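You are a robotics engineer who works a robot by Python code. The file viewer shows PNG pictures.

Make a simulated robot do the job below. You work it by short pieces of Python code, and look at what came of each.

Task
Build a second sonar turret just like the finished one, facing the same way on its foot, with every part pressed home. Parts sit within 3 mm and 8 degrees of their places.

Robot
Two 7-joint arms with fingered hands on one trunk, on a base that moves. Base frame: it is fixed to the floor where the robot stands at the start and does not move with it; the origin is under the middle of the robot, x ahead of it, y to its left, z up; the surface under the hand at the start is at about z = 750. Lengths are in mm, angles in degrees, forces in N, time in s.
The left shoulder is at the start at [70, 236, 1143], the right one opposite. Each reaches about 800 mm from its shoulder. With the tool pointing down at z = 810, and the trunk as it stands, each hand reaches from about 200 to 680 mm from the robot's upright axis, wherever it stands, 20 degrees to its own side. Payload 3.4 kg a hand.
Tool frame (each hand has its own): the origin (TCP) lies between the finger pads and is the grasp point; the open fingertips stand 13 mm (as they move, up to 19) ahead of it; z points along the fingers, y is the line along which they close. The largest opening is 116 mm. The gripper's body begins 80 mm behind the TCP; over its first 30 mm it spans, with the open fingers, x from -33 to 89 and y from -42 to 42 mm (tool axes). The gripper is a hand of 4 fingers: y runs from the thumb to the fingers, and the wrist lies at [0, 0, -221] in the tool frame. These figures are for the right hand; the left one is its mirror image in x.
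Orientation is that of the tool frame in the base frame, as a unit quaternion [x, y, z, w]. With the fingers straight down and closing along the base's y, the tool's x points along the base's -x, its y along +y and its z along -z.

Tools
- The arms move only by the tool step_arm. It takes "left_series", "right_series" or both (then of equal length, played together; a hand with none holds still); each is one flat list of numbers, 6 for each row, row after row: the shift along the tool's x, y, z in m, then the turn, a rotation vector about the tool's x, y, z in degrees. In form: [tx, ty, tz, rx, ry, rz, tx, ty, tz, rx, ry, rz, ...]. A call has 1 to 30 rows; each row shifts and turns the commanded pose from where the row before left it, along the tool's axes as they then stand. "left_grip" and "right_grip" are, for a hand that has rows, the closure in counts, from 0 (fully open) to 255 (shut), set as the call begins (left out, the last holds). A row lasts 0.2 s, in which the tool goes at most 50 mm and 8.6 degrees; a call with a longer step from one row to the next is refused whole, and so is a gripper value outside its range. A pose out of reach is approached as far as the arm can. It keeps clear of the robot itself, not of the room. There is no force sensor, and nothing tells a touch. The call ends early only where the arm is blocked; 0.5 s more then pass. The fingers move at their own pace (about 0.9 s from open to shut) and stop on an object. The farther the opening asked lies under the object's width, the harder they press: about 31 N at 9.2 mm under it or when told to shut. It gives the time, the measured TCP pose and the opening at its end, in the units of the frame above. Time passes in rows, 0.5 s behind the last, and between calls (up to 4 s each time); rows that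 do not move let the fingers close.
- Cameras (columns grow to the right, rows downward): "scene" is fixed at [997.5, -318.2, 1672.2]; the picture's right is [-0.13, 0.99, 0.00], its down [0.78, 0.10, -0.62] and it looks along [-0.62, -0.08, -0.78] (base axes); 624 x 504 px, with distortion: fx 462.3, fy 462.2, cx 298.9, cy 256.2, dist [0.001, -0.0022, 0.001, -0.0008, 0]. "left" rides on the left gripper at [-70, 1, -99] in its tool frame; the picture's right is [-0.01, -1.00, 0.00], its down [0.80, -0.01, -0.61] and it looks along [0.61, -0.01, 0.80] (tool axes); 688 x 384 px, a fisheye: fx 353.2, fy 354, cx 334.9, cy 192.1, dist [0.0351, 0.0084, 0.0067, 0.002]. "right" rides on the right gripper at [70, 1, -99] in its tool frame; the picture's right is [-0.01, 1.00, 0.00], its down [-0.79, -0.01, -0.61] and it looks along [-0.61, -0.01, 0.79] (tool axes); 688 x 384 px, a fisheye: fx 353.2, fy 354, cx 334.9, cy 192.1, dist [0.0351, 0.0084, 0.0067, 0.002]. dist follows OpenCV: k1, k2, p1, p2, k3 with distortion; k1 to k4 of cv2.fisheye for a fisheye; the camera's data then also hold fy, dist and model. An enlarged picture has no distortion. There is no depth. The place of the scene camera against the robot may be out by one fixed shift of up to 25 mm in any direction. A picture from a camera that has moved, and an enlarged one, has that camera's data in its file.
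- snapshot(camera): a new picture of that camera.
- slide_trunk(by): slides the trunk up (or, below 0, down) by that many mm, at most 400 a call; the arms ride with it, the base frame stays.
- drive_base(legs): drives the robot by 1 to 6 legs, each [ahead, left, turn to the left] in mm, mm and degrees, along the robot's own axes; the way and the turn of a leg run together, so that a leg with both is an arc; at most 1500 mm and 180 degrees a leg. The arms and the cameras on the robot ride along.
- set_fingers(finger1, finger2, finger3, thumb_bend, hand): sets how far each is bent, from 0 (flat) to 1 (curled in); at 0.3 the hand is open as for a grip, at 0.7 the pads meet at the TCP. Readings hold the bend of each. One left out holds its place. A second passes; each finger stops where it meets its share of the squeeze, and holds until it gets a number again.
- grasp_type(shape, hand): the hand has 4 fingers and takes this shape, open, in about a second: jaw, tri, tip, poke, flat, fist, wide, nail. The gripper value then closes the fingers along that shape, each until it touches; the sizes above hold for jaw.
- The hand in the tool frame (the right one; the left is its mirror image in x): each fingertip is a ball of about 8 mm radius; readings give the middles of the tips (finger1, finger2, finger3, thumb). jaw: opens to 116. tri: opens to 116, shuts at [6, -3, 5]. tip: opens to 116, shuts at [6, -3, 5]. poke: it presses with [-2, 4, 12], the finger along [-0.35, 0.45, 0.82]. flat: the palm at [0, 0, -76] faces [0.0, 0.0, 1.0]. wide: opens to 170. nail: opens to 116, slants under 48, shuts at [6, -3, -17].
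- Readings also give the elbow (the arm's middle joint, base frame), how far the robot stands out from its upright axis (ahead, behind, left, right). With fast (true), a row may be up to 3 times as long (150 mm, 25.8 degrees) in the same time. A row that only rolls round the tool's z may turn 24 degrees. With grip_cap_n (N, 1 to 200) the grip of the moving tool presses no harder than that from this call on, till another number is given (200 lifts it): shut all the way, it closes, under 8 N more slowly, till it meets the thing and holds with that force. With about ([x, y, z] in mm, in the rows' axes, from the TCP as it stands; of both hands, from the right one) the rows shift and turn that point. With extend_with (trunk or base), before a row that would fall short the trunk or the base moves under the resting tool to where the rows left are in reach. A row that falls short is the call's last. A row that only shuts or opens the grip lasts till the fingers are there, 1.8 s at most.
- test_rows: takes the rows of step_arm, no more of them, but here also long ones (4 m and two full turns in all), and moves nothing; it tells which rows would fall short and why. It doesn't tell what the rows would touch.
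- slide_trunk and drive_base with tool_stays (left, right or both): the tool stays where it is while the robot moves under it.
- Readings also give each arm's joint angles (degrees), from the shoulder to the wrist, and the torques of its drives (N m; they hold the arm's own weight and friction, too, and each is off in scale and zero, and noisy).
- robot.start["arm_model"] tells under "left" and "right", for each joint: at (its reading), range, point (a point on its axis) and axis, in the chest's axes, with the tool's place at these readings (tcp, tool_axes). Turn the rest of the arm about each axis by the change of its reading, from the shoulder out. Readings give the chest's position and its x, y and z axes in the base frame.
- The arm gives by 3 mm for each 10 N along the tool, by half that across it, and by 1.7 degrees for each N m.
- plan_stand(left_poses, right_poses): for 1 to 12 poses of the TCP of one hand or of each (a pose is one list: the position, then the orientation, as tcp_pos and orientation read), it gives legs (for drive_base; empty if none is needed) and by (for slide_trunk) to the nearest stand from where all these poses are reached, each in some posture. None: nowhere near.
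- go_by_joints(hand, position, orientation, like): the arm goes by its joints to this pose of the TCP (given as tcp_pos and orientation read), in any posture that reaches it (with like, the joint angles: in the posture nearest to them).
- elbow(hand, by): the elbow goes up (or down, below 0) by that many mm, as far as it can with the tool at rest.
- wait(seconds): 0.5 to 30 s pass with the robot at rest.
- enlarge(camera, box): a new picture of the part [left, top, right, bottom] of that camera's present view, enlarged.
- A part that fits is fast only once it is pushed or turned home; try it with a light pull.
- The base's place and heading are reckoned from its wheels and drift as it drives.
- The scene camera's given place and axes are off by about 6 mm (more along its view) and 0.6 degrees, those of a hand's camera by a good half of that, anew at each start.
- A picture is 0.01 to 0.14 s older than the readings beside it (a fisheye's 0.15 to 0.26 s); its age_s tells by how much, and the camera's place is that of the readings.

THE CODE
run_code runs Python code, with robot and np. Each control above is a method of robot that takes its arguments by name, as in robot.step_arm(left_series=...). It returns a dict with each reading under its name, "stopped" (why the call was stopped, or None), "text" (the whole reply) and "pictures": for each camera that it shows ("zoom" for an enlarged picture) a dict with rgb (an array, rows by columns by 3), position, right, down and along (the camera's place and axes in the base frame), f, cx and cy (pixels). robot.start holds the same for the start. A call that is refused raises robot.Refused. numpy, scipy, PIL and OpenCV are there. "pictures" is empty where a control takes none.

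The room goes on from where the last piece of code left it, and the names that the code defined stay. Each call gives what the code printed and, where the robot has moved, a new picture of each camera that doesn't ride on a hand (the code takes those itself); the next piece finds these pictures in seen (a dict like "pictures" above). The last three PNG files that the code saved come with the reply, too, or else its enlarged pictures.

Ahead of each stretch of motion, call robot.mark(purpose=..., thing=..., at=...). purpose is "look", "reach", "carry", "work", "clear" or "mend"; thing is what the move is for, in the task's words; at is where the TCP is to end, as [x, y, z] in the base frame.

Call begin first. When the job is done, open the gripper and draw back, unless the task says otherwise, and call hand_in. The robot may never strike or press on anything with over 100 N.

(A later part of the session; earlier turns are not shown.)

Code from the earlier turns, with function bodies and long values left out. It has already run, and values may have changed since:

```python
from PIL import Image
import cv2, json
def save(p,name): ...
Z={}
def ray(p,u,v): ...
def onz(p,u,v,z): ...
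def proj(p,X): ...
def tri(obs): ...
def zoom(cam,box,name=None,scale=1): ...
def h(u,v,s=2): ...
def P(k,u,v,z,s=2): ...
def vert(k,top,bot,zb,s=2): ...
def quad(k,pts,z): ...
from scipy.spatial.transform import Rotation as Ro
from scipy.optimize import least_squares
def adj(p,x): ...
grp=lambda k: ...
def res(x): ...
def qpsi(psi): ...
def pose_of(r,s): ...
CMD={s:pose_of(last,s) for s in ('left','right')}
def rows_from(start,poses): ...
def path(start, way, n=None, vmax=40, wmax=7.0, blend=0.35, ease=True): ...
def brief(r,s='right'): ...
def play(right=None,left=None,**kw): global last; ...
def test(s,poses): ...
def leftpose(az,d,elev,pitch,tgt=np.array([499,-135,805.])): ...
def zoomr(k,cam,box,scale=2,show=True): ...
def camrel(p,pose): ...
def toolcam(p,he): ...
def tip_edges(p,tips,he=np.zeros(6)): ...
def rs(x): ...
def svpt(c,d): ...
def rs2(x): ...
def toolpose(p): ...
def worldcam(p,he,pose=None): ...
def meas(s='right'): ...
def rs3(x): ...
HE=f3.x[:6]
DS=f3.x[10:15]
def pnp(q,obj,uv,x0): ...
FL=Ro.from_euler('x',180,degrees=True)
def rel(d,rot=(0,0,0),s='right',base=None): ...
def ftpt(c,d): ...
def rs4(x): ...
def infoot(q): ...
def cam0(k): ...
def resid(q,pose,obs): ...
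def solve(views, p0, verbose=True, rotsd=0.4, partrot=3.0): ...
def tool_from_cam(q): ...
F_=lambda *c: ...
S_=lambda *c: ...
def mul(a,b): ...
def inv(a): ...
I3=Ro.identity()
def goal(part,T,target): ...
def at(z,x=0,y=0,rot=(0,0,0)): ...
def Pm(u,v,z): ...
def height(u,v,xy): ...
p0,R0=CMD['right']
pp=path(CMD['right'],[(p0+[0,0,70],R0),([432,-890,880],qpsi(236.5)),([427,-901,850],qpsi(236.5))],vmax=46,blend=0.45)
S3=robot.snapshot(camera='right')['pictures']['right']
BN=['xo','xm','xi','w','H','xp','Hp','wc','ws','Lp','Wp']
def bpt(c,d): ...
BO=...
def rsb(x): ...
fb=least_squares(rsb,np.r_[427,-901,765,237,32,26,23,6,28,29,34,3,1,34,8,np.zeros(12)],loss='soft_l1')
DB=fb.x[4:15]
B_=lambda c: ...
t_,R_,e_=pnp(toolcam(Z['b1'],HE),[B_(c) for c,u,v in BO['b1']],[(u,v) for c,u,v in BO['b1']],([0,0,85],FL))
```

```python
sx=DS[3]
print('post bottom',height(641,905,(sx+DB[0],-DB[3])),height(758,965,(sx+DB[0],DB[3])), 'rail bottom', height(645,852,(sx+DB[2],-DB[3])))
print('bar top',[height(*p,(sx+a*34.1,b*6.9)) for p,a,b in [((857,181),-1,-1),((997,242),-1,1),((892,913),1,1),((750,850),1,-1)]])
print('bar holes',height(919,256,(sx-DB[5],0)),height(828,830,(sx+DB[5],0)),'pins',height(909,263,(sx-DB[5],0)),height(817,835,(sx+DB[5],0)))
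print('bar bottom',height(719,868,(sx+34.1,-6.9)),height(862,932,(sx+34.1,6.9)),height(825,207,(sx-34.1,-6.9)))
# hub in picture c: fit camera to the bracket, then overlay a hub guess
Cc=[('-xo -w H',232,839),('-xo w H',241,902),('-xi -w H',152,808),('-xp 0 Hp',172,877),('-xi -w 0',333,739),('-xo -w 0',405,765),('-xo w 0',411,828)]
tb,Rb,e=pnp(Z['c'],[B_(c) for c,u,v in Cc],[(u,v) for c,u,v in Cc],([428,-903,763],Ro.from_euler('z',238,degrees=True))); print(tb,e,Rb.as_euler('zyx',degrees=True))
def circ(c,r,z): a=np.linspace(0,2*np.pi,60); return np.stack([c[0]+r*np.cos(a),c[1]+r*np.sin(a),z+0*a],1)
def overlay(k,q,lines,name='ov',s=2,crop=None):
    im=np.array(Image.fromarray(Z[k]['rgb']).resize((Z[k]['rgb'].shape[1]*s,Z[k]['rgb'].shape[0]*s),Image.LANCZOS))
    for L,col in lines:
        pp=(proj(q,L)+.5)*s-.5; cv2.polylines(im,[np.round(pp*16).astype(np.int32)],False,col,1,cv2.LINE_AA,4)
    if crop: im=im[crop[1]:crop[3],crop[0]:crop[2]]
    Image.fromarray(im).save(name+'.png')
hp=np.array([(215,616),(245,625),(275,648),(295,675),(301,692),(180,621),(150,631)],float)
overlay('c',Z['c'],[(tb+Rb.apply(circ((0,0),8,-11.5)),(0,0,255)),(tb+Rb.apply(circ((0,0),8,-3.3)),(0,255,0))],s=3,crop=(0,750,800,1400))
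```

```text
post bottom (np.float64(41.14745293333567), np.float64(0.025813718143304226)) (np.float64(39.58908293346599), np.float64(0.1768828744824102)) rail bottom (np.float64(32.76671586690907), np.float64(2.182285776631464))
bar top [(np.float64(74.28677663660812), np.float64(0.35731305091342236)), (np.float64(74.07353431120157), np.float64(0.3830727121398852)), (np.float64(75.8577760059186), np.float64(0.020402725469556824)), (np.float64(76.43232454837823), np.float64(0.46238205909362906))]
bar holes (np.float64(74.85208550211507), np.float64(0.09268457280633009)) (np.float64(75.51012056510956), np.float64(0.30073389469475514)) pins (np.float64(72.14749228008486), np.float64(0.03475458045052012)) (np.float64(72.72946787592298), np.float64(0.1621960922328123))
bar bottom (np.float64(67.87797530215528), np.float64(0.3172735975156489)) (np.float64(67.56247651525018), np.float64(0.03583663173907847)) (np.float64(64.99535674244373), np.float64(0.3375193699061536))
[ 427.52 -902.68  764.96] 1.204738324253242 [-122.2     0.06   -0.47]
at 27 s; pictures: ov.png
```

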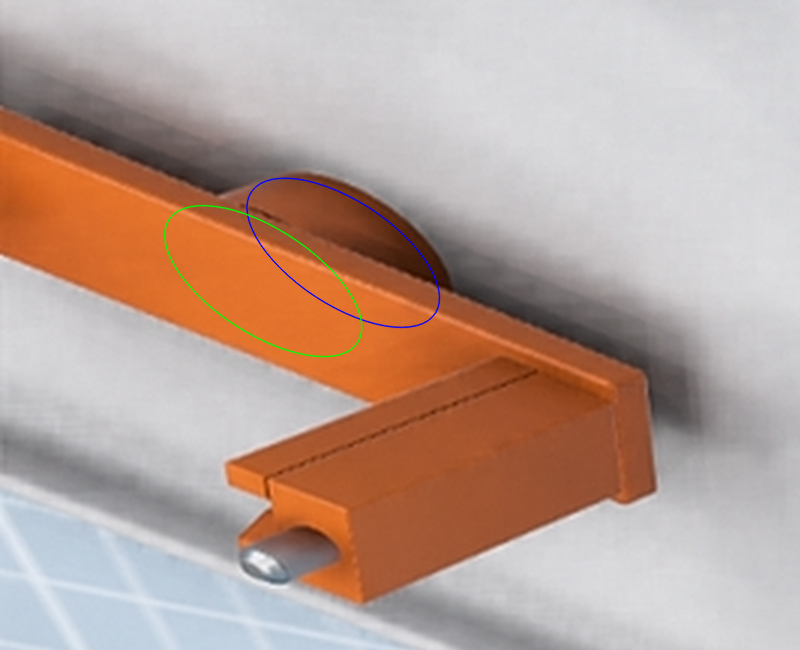

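```python
g=rel([-3.0,1.3,79.0],(0,0,-0.8))
r=play(right=path(CMD['right'],[g],n=6),right_grip=186)
zoomr('b2','right',[215,45,455,325])
```

```text
right t 29.8 tcp [ 427.  -896.9  772.7] cmd [ 427.57 -897.78  771.  ] psi 237.13 z [0.001, -0.002, -1.0] open 31.9 stopped None
  j [50.4, 98.7, -86.7, 76.1, -73.9, 56.8, 5.5] tq [2.71, 9.28, 4.88, -1.48, 0.08, 0.15, -0.05] tips [[18.7, 24.3, 4.7], [-19.2, 23.9, 4.4], [-18.4, -22.8, 4.8], [19.2, -23.4, 3.8]]
at 30 s; pictures: scene, b2.png
```

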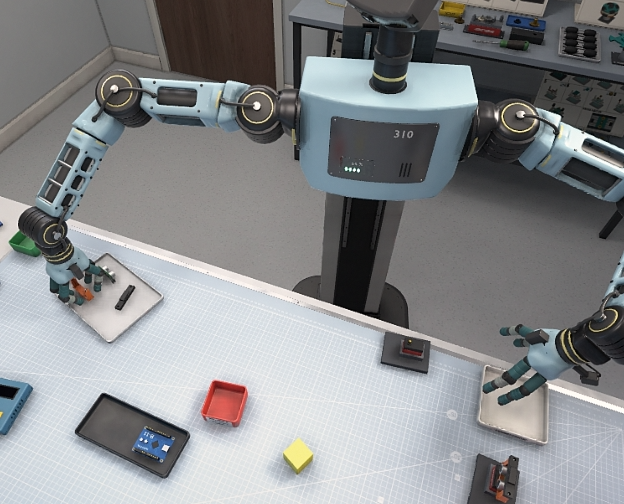

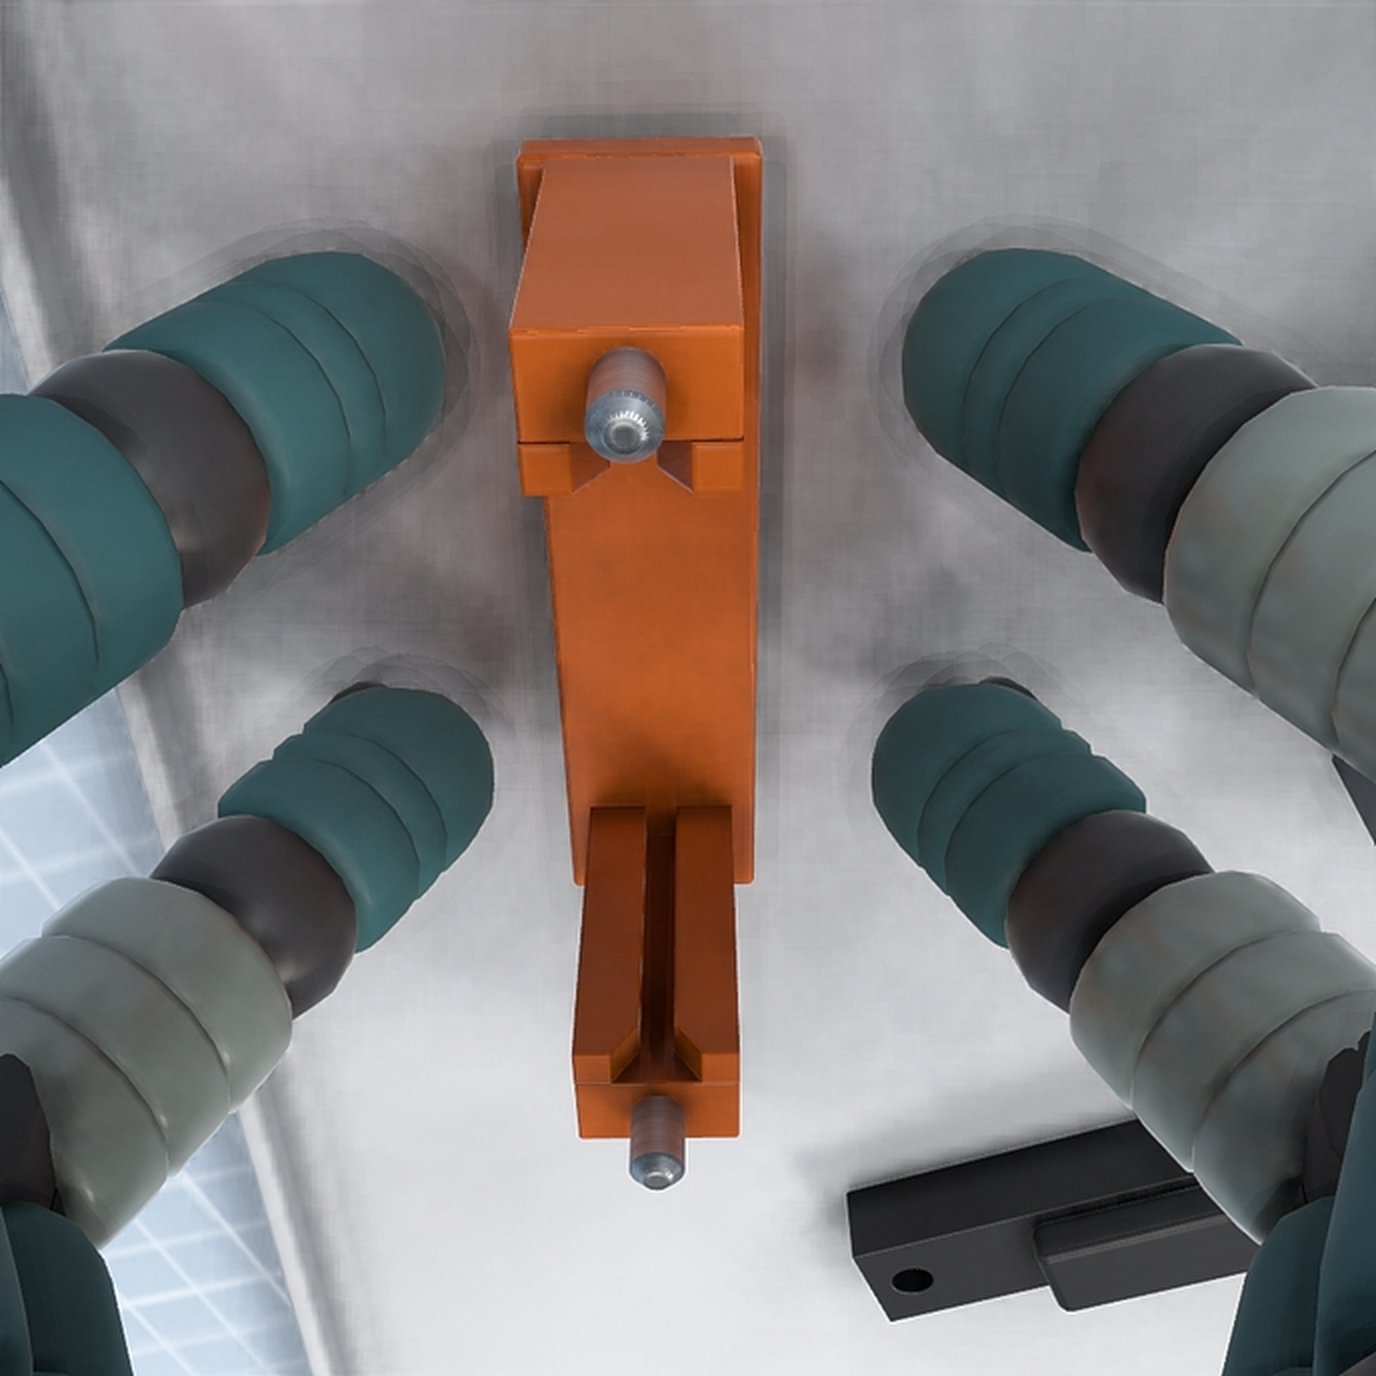

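```python
BO['b2']=[('xo w H',510,333),('xo -w H',742,330),('xm w H',518,443),('xm -w H',744,440),('xi w H',522,495),('xi -w H',744,492),('xi wc H',572,494),('xi -wc H',694,493),('xo w 0',546,157),('xo -w 0',732,155),('xp 0 Hp',624,434),
 ('-xi w H',573,1054),('-xi -w H',740,1051),('-xm w H',575,1083),('-xm -w H',740,1080),('-xo w H',579,1138),('-xo -w H',739,1137),('-xi w 0',591,807),('-xi -w 0',731,805),('-xi ws 0',646,806),('-xi -ws 0',676,806),('-xp 0 Hp',657,1179),('Lp Wp 0',517,157),('Lp -Wp 0',762,155),('-Lp Wp 0',574,885),('-Lp -Wp 0',753,884)]
def bpnp(k,z=5):
    t_,R_,e_=pnp(toolcam(Z[k],HE),[B_(c) for c,u,v in BO[k]],[(u,v) for c,u,v in BO[k]],([0,0,z],FL)); print(t_,(R_*FL.inv()).as_rotvec(degrees=True),e_); return t_,R_
t_,R_=bpnp('b2')
```

```text
[ 1.04 -1.66  4.6 ] [-0.12  0.43 -0.27] 1.167772143336066
at 30 s; pictures: none, as the robot has not moved
```

```python
play(right=[rel([1.0,-1.6,1.5],(0,0,-0.25))])
r=play(right=[CMD['right']],right_grip=255)
zoomr('b3','right',[215,45,455,325])
```

```text
right t 30.4 tcp [ 427.4 -899.2  769.9] cmd [ 428.38 -899.49  769.5 ] psi 237.64 z [0.0, 0.0, -1.0] open 31.9 stopped None
  j [50.4, 98.2, -86.7, 75.4, -73.7, 57.0, 4.7] tq [3.08, 8.42, 4.84, -1.81, 0.07, 0.12, -0.11] tips [[18.7, 24.3, 4.7], [-19.2, 23.9, 4.4], [-18.4, -22.8, 4.8], [19.2, -23.4, 3.8]]
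right t 31.9 tcp [ 427.5 -899.6  769.8] cmd [ 428.38 -899.49  769.5 ] psi 237.64 z [0.0, 0.0, -1.0] open 13.1 stopped None
  j [50.4, 98.2, -86.7, 75.3, -73.7, 56.9, 4.7] tq [2.67, 8.63, 4.71, -1.63, 0.04, 0.13, -0.08] tips [[19.1, 14.0, 4.7], [-18.2, 14.1, 4.1], [-18.5, -12.1, 3.2], [19.7, -11.9, 3.0]]
at 32 s; pictures: scene, b3.png
```

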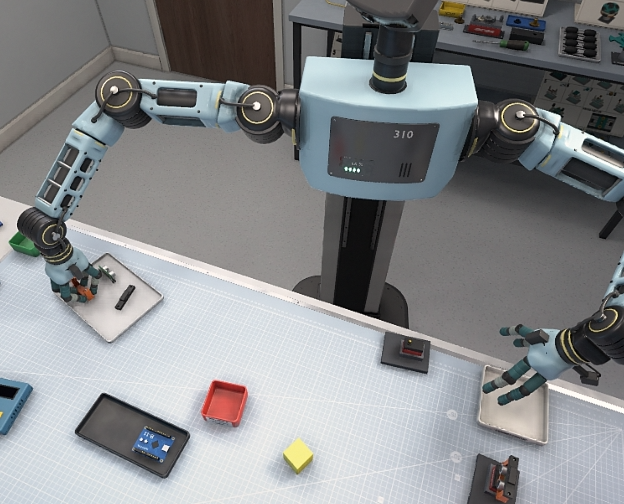

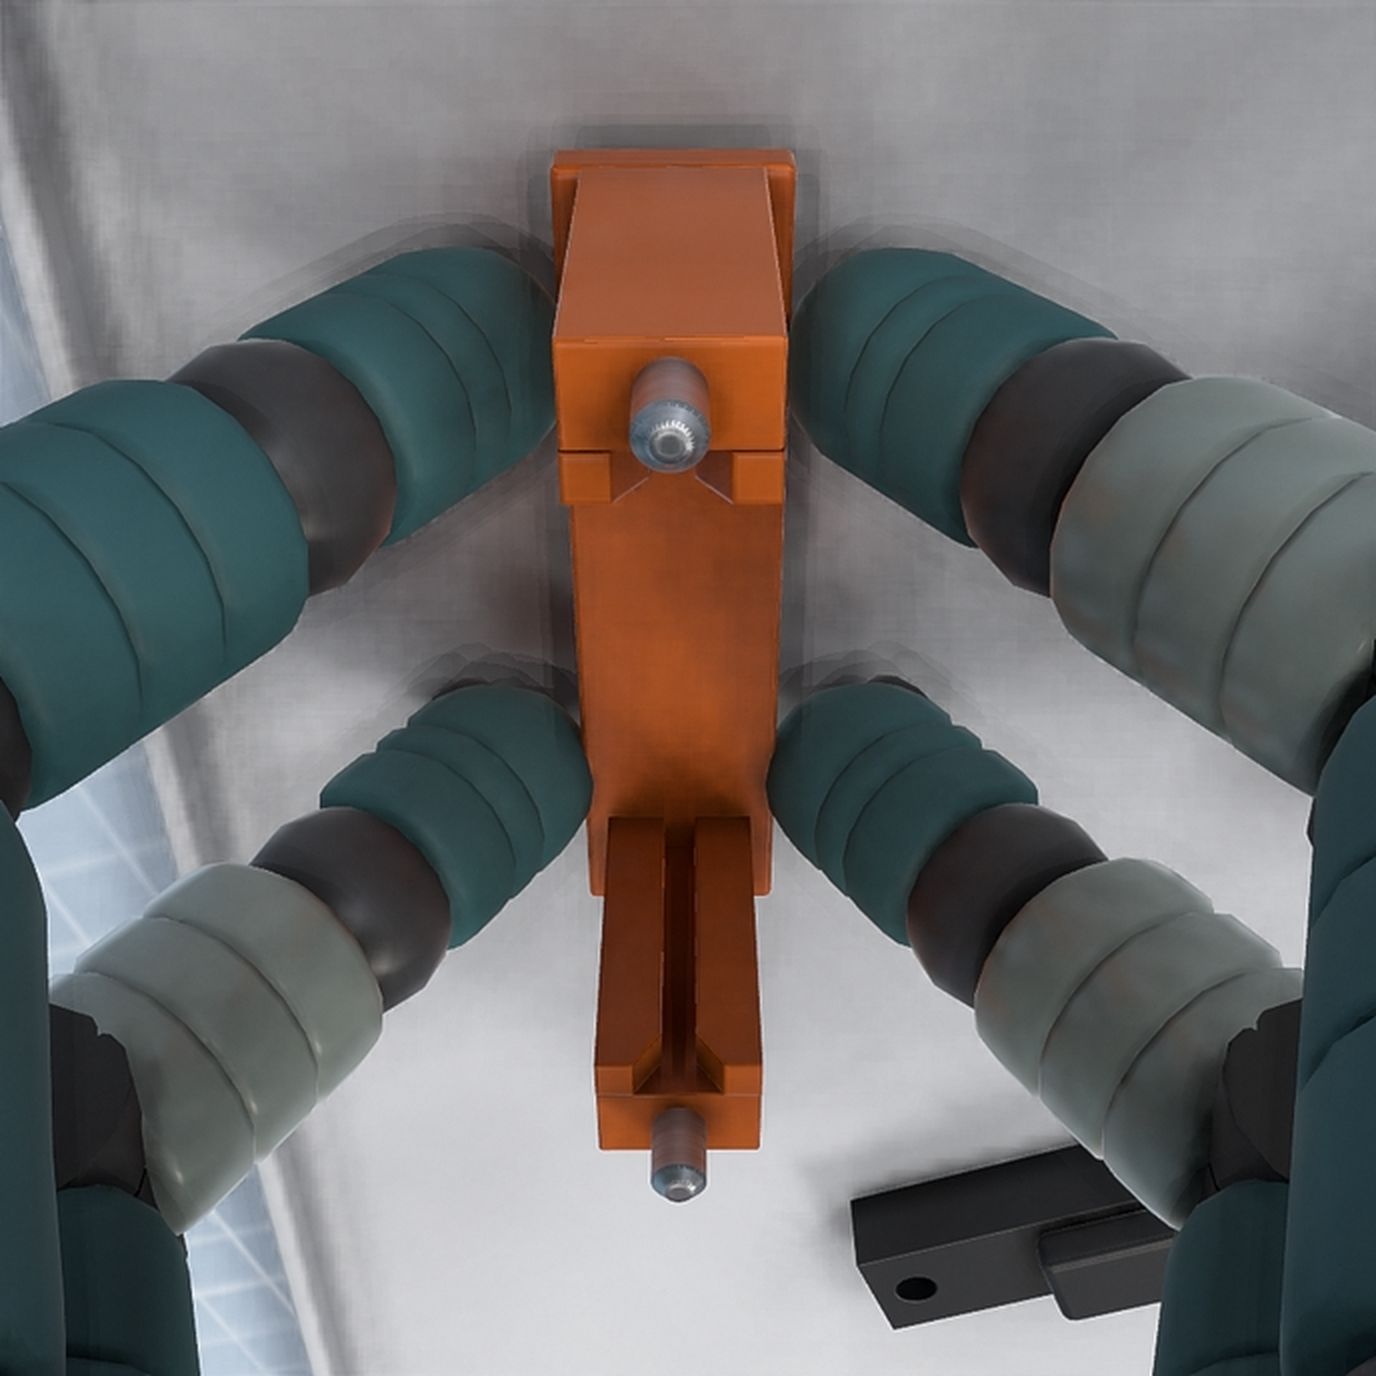

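```python
robot.mark(purpose='carry',thing='bracket',at=[501,-139,822])
p0,R0=CMD['right']
def over(pos,psi,back=60,up=20,lift=85):
    p0,R0=CMD['right']; pos=np.array(pos,float)
    pp=path(CMD['right'],[(p0+[0,0,lift],R0),(pos+[0,-back,up],qpsi(psi)),(pos,qpsi(psi))],vmax=45,blend=0.45)
    return pp+[pp[-1]]
pp=over([501.1,-139.0,843],262.2); print(len(pp)); r=play(right=pp)
zoomr('b4','right',[215,45,455,325]); zoomr('l4','left',[260,135,410,295])
```

```text
22
right t 37.3 tcp [ 500.  -138.9  840.1] cmd [ 501.1 -139.   843. ] psi 261.97 z [0.004, -0.005, -1.0] open 13.4 stopped None
  j [66.5, -1.7, -83.4, 91.1, -113.9, 97.4, 97.7] tq [9.33, -2.08, 5.66, 2.78, 0.06, 0.08, -0.09] tips [[18.6, 12.9, 3.3], [-19.3, 13.7, 4.0], [-18.5, -12.1, 3.2], [19.1, -11.2, 3.1]]
at 37 s; pictures: scene, b4.png, l4.png
```

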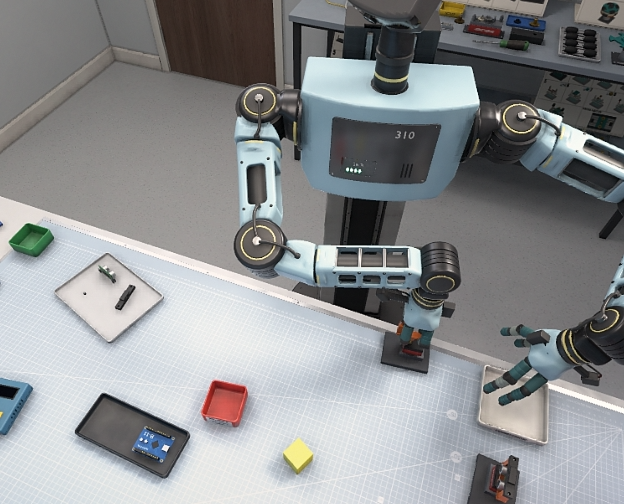

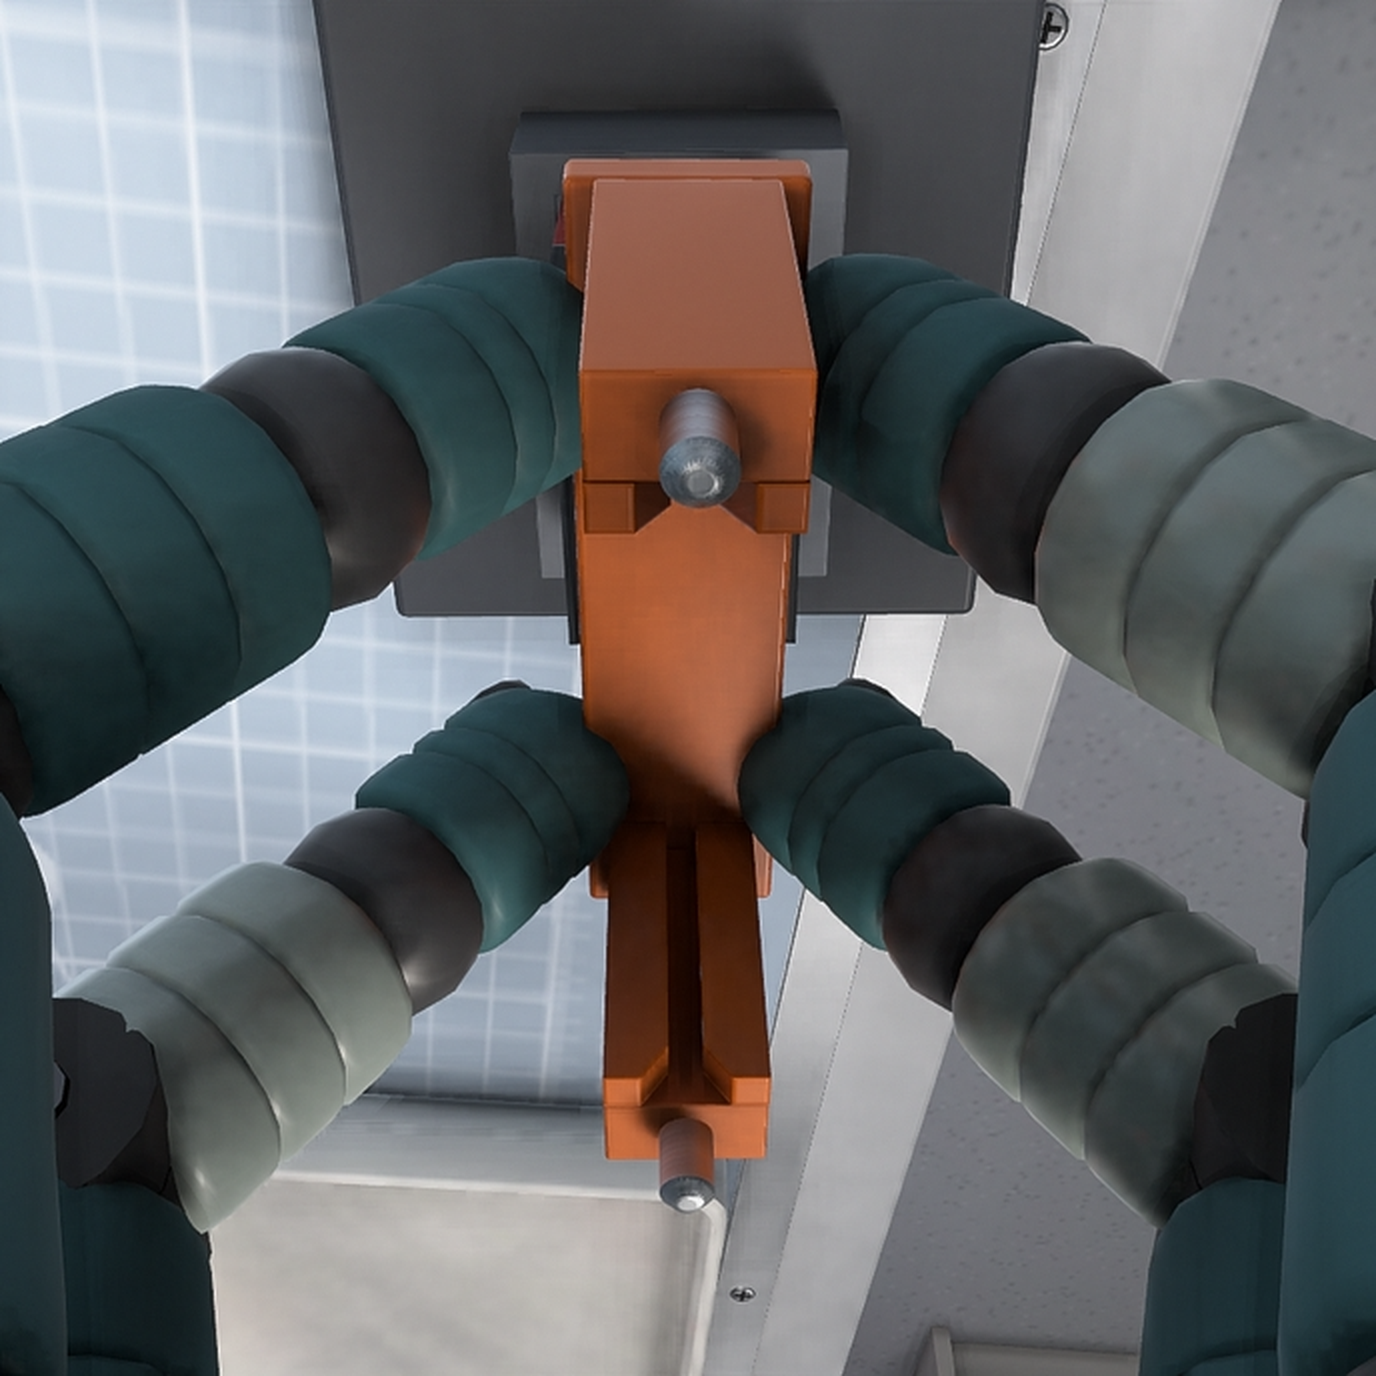

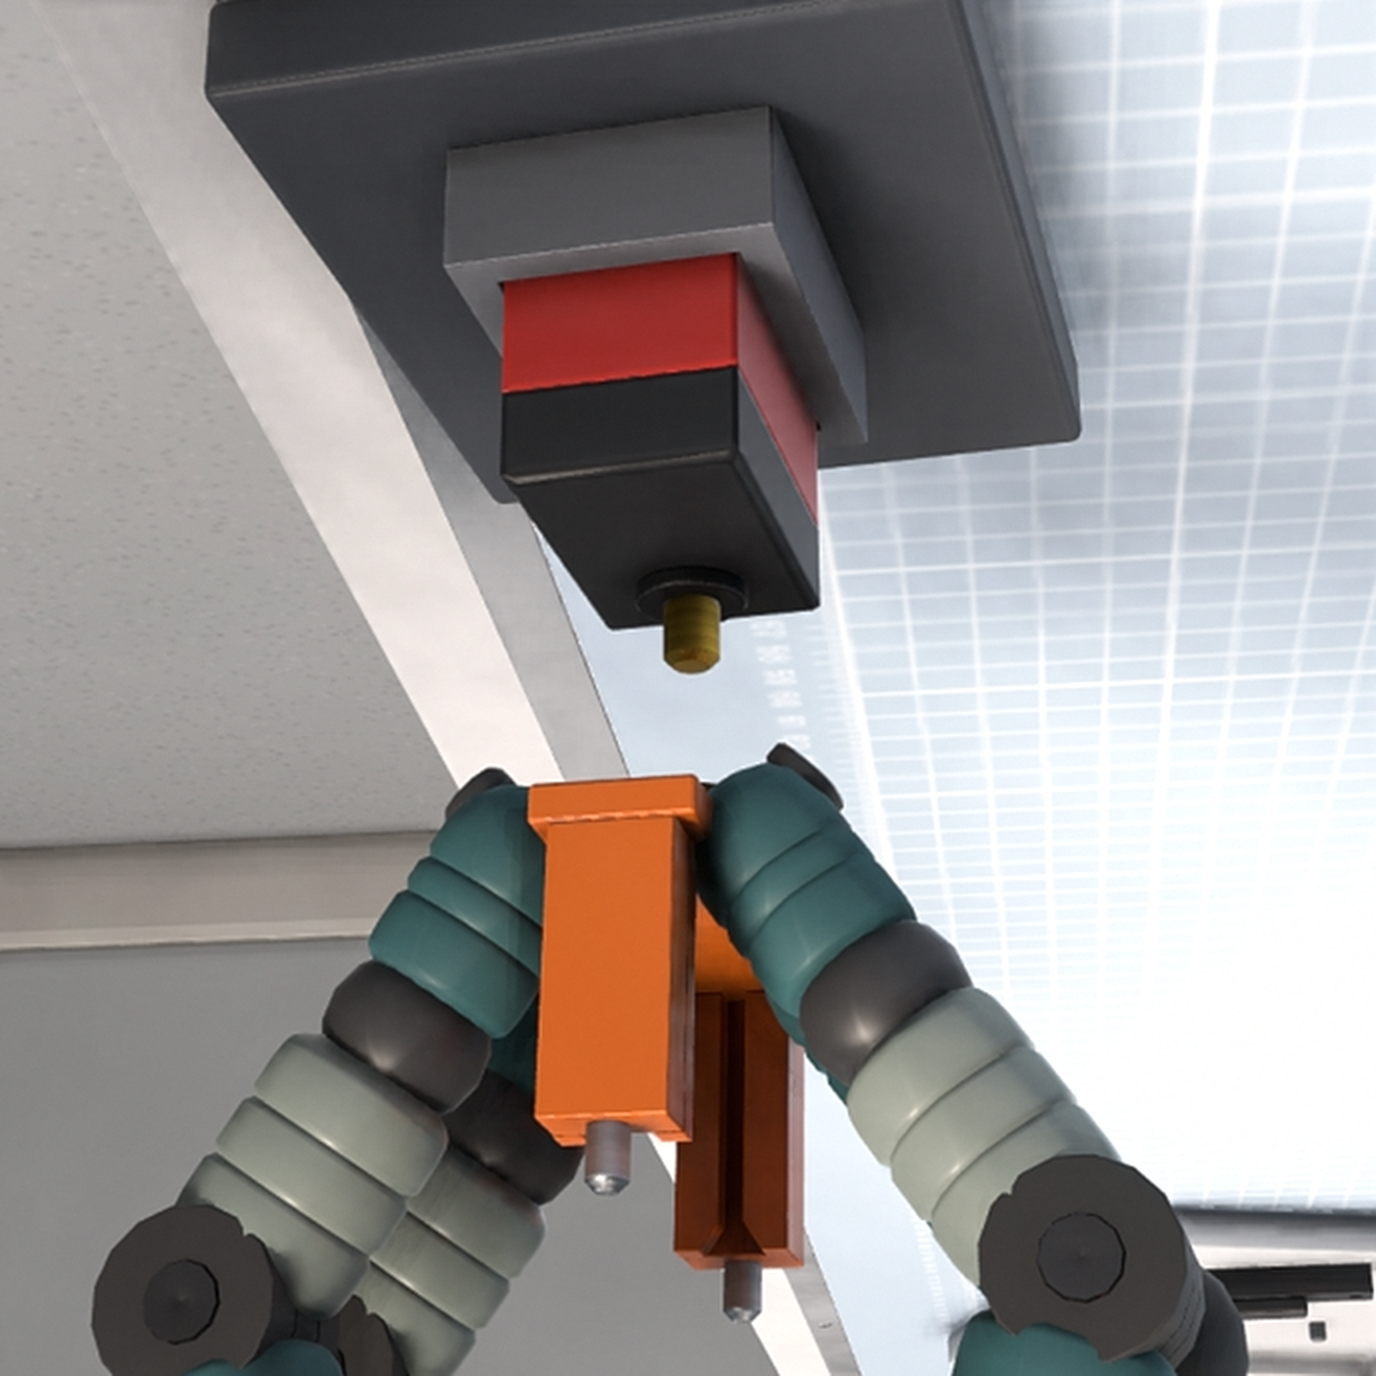

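```python
SS=lambda *c:S_(*c)+np.array([0,0,-12.2])
BO['b4']=[('xo w H',580,371),('xo -w H',817,371),('xm w H',582,482),('xm -w H',811,482),('xi w H',583,533),('xi -w H',809,533),('xi wc H',636,533),('xi -wc H',756,533),('xo w 0',594,180),('xo -w 0',782,180),('xp 0 Hp',700,482),
 ('-xi w H',603,1078),('-xi -w H',771,1077),('-xm w H',604,1105),('-xm -w H',769,1105),('-xo w H',606,1159),('-xo -w H',767,1159),('-xi ws 0',666,823),('-xi -ws 0',696,823),('-xp 0 Hp',687,1202),('Lp Wp 0',563,179),('Lp -Wp 0',812,179),('-Lp Wp 0',591,898),('-Lp -Wp 0',771,898)]
bpnp('b4')
Bo=lambda L:[(B_(c),u,v) for c,u,v in L]
V={'b4':([(F_('o',1,1),510,153),(F_('o',1,-1),848,149),(F_('ob',1,1),522,113),(F_('ob',1,-1),838,110),(F_('o',-1,1),541,578),(F_('o',-1,-1),827,576),(SS(-1,1,1),569,644),(SS(-1,-1,1),796,642)],Bo(BO['b4'])),
   'l4':([(F_('o',-1,-1),444,265),(F_('o',-1,1),773,222),(F_('o',1,1),867,441),(F_('i',-1,-1),496,282),(F_('i',-1,1),740,252),(F_('ob',-1,-1),447,150),(F_('ob',-1,1),770,105),(SS(1,1,1),818,607),(SS('sh'),691,666)],
         Bo([('-xo -w H',535,1118),('-xo w H',671,1109),('-xi w H',692,1140),('-xo -w 0',548,822),('-xo w 0',674,815),('-xp 0 Hp',606,1190),('xp 0 Hp',741,1319),('xi -w H',674,1252),('xi ws 0',746,992),('xi -ws 0',723,993),('xo w H',804,1263)]))}
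part,cams=solve(V,[10,0,60])
T=tool_from_cam(cams['b4']); print(T[0],(T[1]*FL.inv()).as_rotvec(degrees=True)); print('hub bottom',part[0]+part[1].apply([0,0,-13.5]))
zoomr('peg','scene',[70,278,100,308],scale=1)
```

```text
[0.28 0.63 2.99] [0.95 1.49 1.19] 1.4664015911371848
part pos [ 9.72 -0.48 59.49] rot [ 1.1  -1.67 -1.06] sd [0.19 0.13 0.14 0.14 0.16 0.09]
 cam adj [[ 2.45 -0.24 -0.01 -0.12  0.09  0.34]
 [ 0.21  1.93 -1.51  0.13 -0.18  0.21]]
 res px [ 0.1 -0.8 -0.  -0.2 -0.2 -0.8 -0.1 -0.6  0.4  0.5 -0.4  0.5  0.6  0.7 -0.2  0.9 -0.4  0.7 -0.   0.8  0.5 -0.1 -0.6 -0.1  0.9 -0.4 -1.3 -0.4 -0.7
 -0.4  0.5 -0.4  0.1 -0.4 -0.1 -0.1  0.2  0.1  0.4  0.2 -0.2 -0.   0.3  0.4 -0.1 -0.3  0.3 -0.2 -0.9 -0.9 -0.1 -0.4  0.5 -0.5  0.4  0.4  0.1  0.
  0.3  0.5 -0.1  1.6 -0.5  1.1 -0.3  0.4 -0.3  0.8 -0.4  0.   0.6 -0.5 -0.3 -0.7  0.2 -0.7 -0.  -0.2  0.6 -0.5  0.2  1.6  0.4 -0.8 -1.7  1.1 -0.5
 -1.1  0.2  0.7  0.2  0.4  0.6 -0.3  0.7 -0.   0.2 -1.  -0.1  0.2 -0.6  0.3 -0.3  1.3]
[ 9.5   0.13 62.55] [ 0.15 -0.24  0.13]
hub bottom [10.12 -0.23 46.  ]
at 37 s; pictures: peg.png
```

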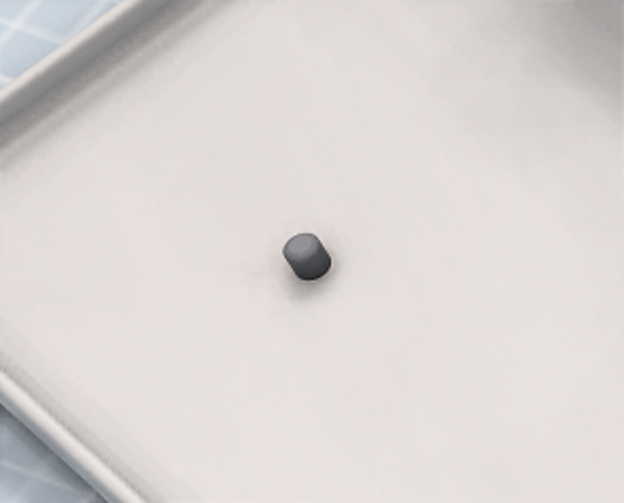

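```python
g=goal(part,T,(np.array([10.04,0,46.5]),I3))
r=play(right=path(CMD['right'],[g],n=3))
zoomr('b5','right',[215,45,455,325]); zoomr('l5b','left',[260,135,410,295])
```

```text
right t 38.3 tcp [ 500.8 -140.2  829. ] cmd [ 501.55 -139.41  830.  ] psi 263.10 z [-0.011, 0.025, -1.0] open 12.9 stopped None
  j [65.1, -0.2, -83.9, 91.2, -114.3, 94.8, 95.5] tq [9.3, -2.12, 5.56, 2.4, 0.03, 0.0, -0.12] tips [[18.6, 12.9, 3.3], [-19.3, 13.7, 4.0], [-18.5, -12.1, 3.2], [19.1, -11.2, 3.1]]
at 38 s; pictures: scene, b5.png, l5b.png
```

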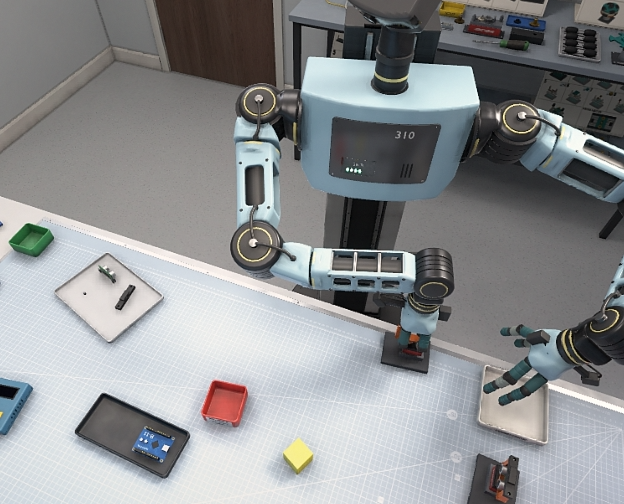

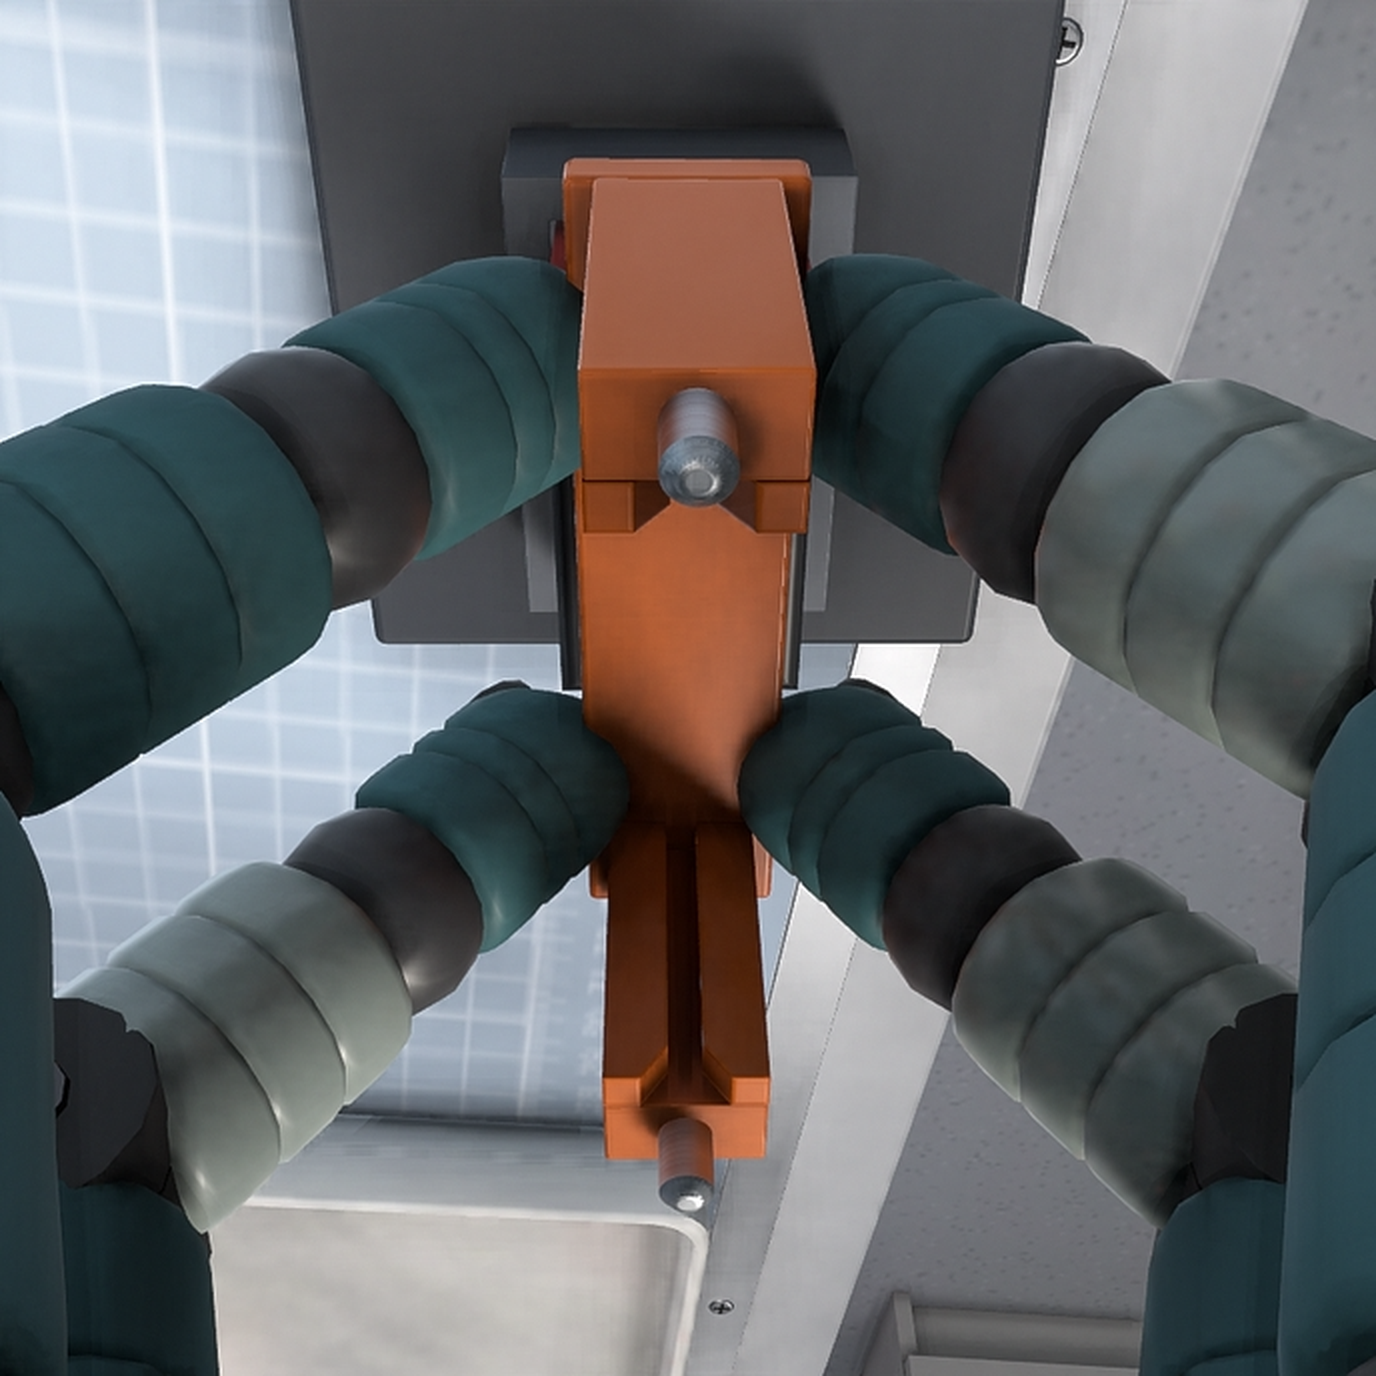

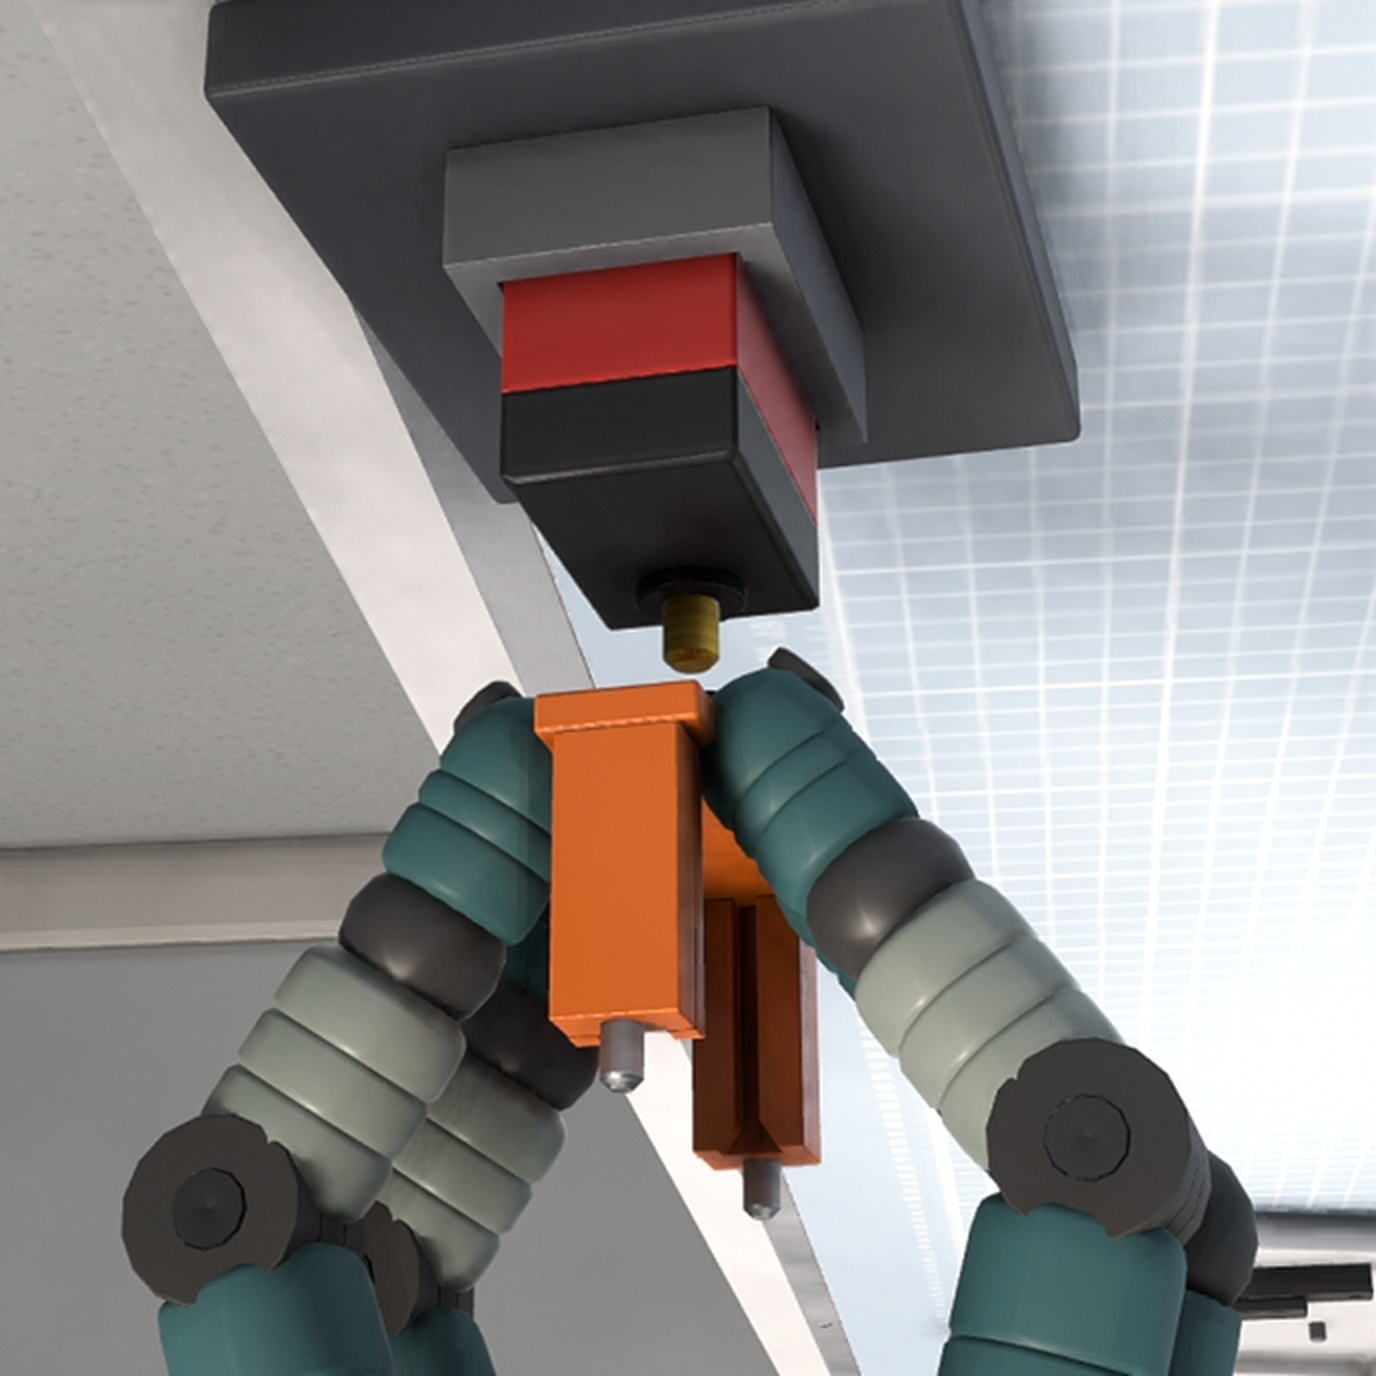

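```python
BO['b5']=[(c,u-0.7,v-0.5) for c,u,v in BO['b4']]
LF=[(X,u-0.5,v) for X,u,v in V['l4'][0]]
V={'b5':([(F_('o',1,1),501,177),(F_('o',1,-1),857,176),(F_('ob',1,1),511,129),(F_('ob',1,-1),844,129),(F_('o',-1,1),528,612),(F_('o',-1,-1),825,611),(SS(-1,1,1),562,690),(SS(-1,-1,1),799,689)],Bo(BO['b5'])),
   'l5b':(LF,Bo([('-xo -w H',549,1018),('-xo w H',683,1008),('-xi w H',704,1037),('-xo -w 0',553,730),('-xo w 0',678,722),('-xp 0 Hp',622,1088),('xp 0 Hp',762,1216),('xi -w H',693,1152),('xi ws 0',757,897),('xi -ws 0',734,898),('xo w H',821,1163)]))}
part,cams=solve(V,[10,0,48])
T=tool_from_cam(cams['b5']); print(T[0],(T[1]*FL.inv()).as_rotvec(degrees=True)); print('hub bottom',part[0]+part[1].apply([0,0,-13.5]))
```

```text
part pos [10.25  0.47 49.66] rot [-0.06 -0.14 -0.09] sd [0.17 0.11 0.14 0.13 0.16 0.09]
 cam adj [[ 1.78 -0.09  2.69 -0.01  0.17  0.24]
 [-0.09  2.49 -1.12  0.06 -0.14  0.16]]
 res px [-0.2 -1.2  0.4 -0.4 -0.3 -1.  -0.1 -0.6  0.3  0.7  0.   0.6  0.3  1.5 -0.4  1.4 -0.3  0.7 -0.   0.8  0.6 -0.1 -0.6 -0.1  0.9 -0.4 -1.3 -0.5 -0.7
 -0.4  0.5 -0.4  0.1 -0.3 -0.1  0.   0.2  0.1  0.4  0.1 -0.2 -0.1  0.4  0.3 -0.1 -0.4  0.3 -0.3 -0.9 -1.  -0.1 -0.4  0.5 -0.5  0.4  0.4  0.1  0.1
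  0.3  0.6 -0.1  1.6 -0.5  1.1 -0.2  0.2 -0.5  0.8 -0.3  0.   0.7 -0.6 -0.4 -0.8  0.4 -0.7 -0.1 -0.1  0.5 -0.7  0.1  1.3  0.6  0.1 -1.9  0.6 -0.3
 -0.7  0.8  1.4  0.  -0.3  0.1 -0.4  0.1  0.2  0.2 -0.6 -0.2  0.4 -0.4  0.8 -0.   0.1]
[10.1   1.09 52.76] [-1.04  1.31  1.11]
hub bottom [10.28  0.45 36.16]
at 38 s; pictures: none, as the robot has not moved
```

```python
BASE=CMD['right']
r=play(right=[at(z,10.04,0.1) for z in (47,44,41)])
zoomr('l6b','left',[260,135,410,295])
```

```text
right t 39.3 tcp [ 500.5 -139.1  819.4] cmd [ 501.22 -139.1   821.34] psi 263.17 z [-0.015, 0.032, -0.999] open 13.0 stopped None
  j [64.3, 0.1, -84.5, 90.8, -114.9, 93.4, 95.0] tq [9.14, -2.37, 5.07, 2.17, -0.08, 0.38, -0.03] tips [[18.6, 12.9, 3.3], [-19.3, 13.7, 4.0], [-18.5, -12.1, 3.2], [19.1, -11.2, 3.1]]
at 39 s; pictures: scene, l6b.png
```

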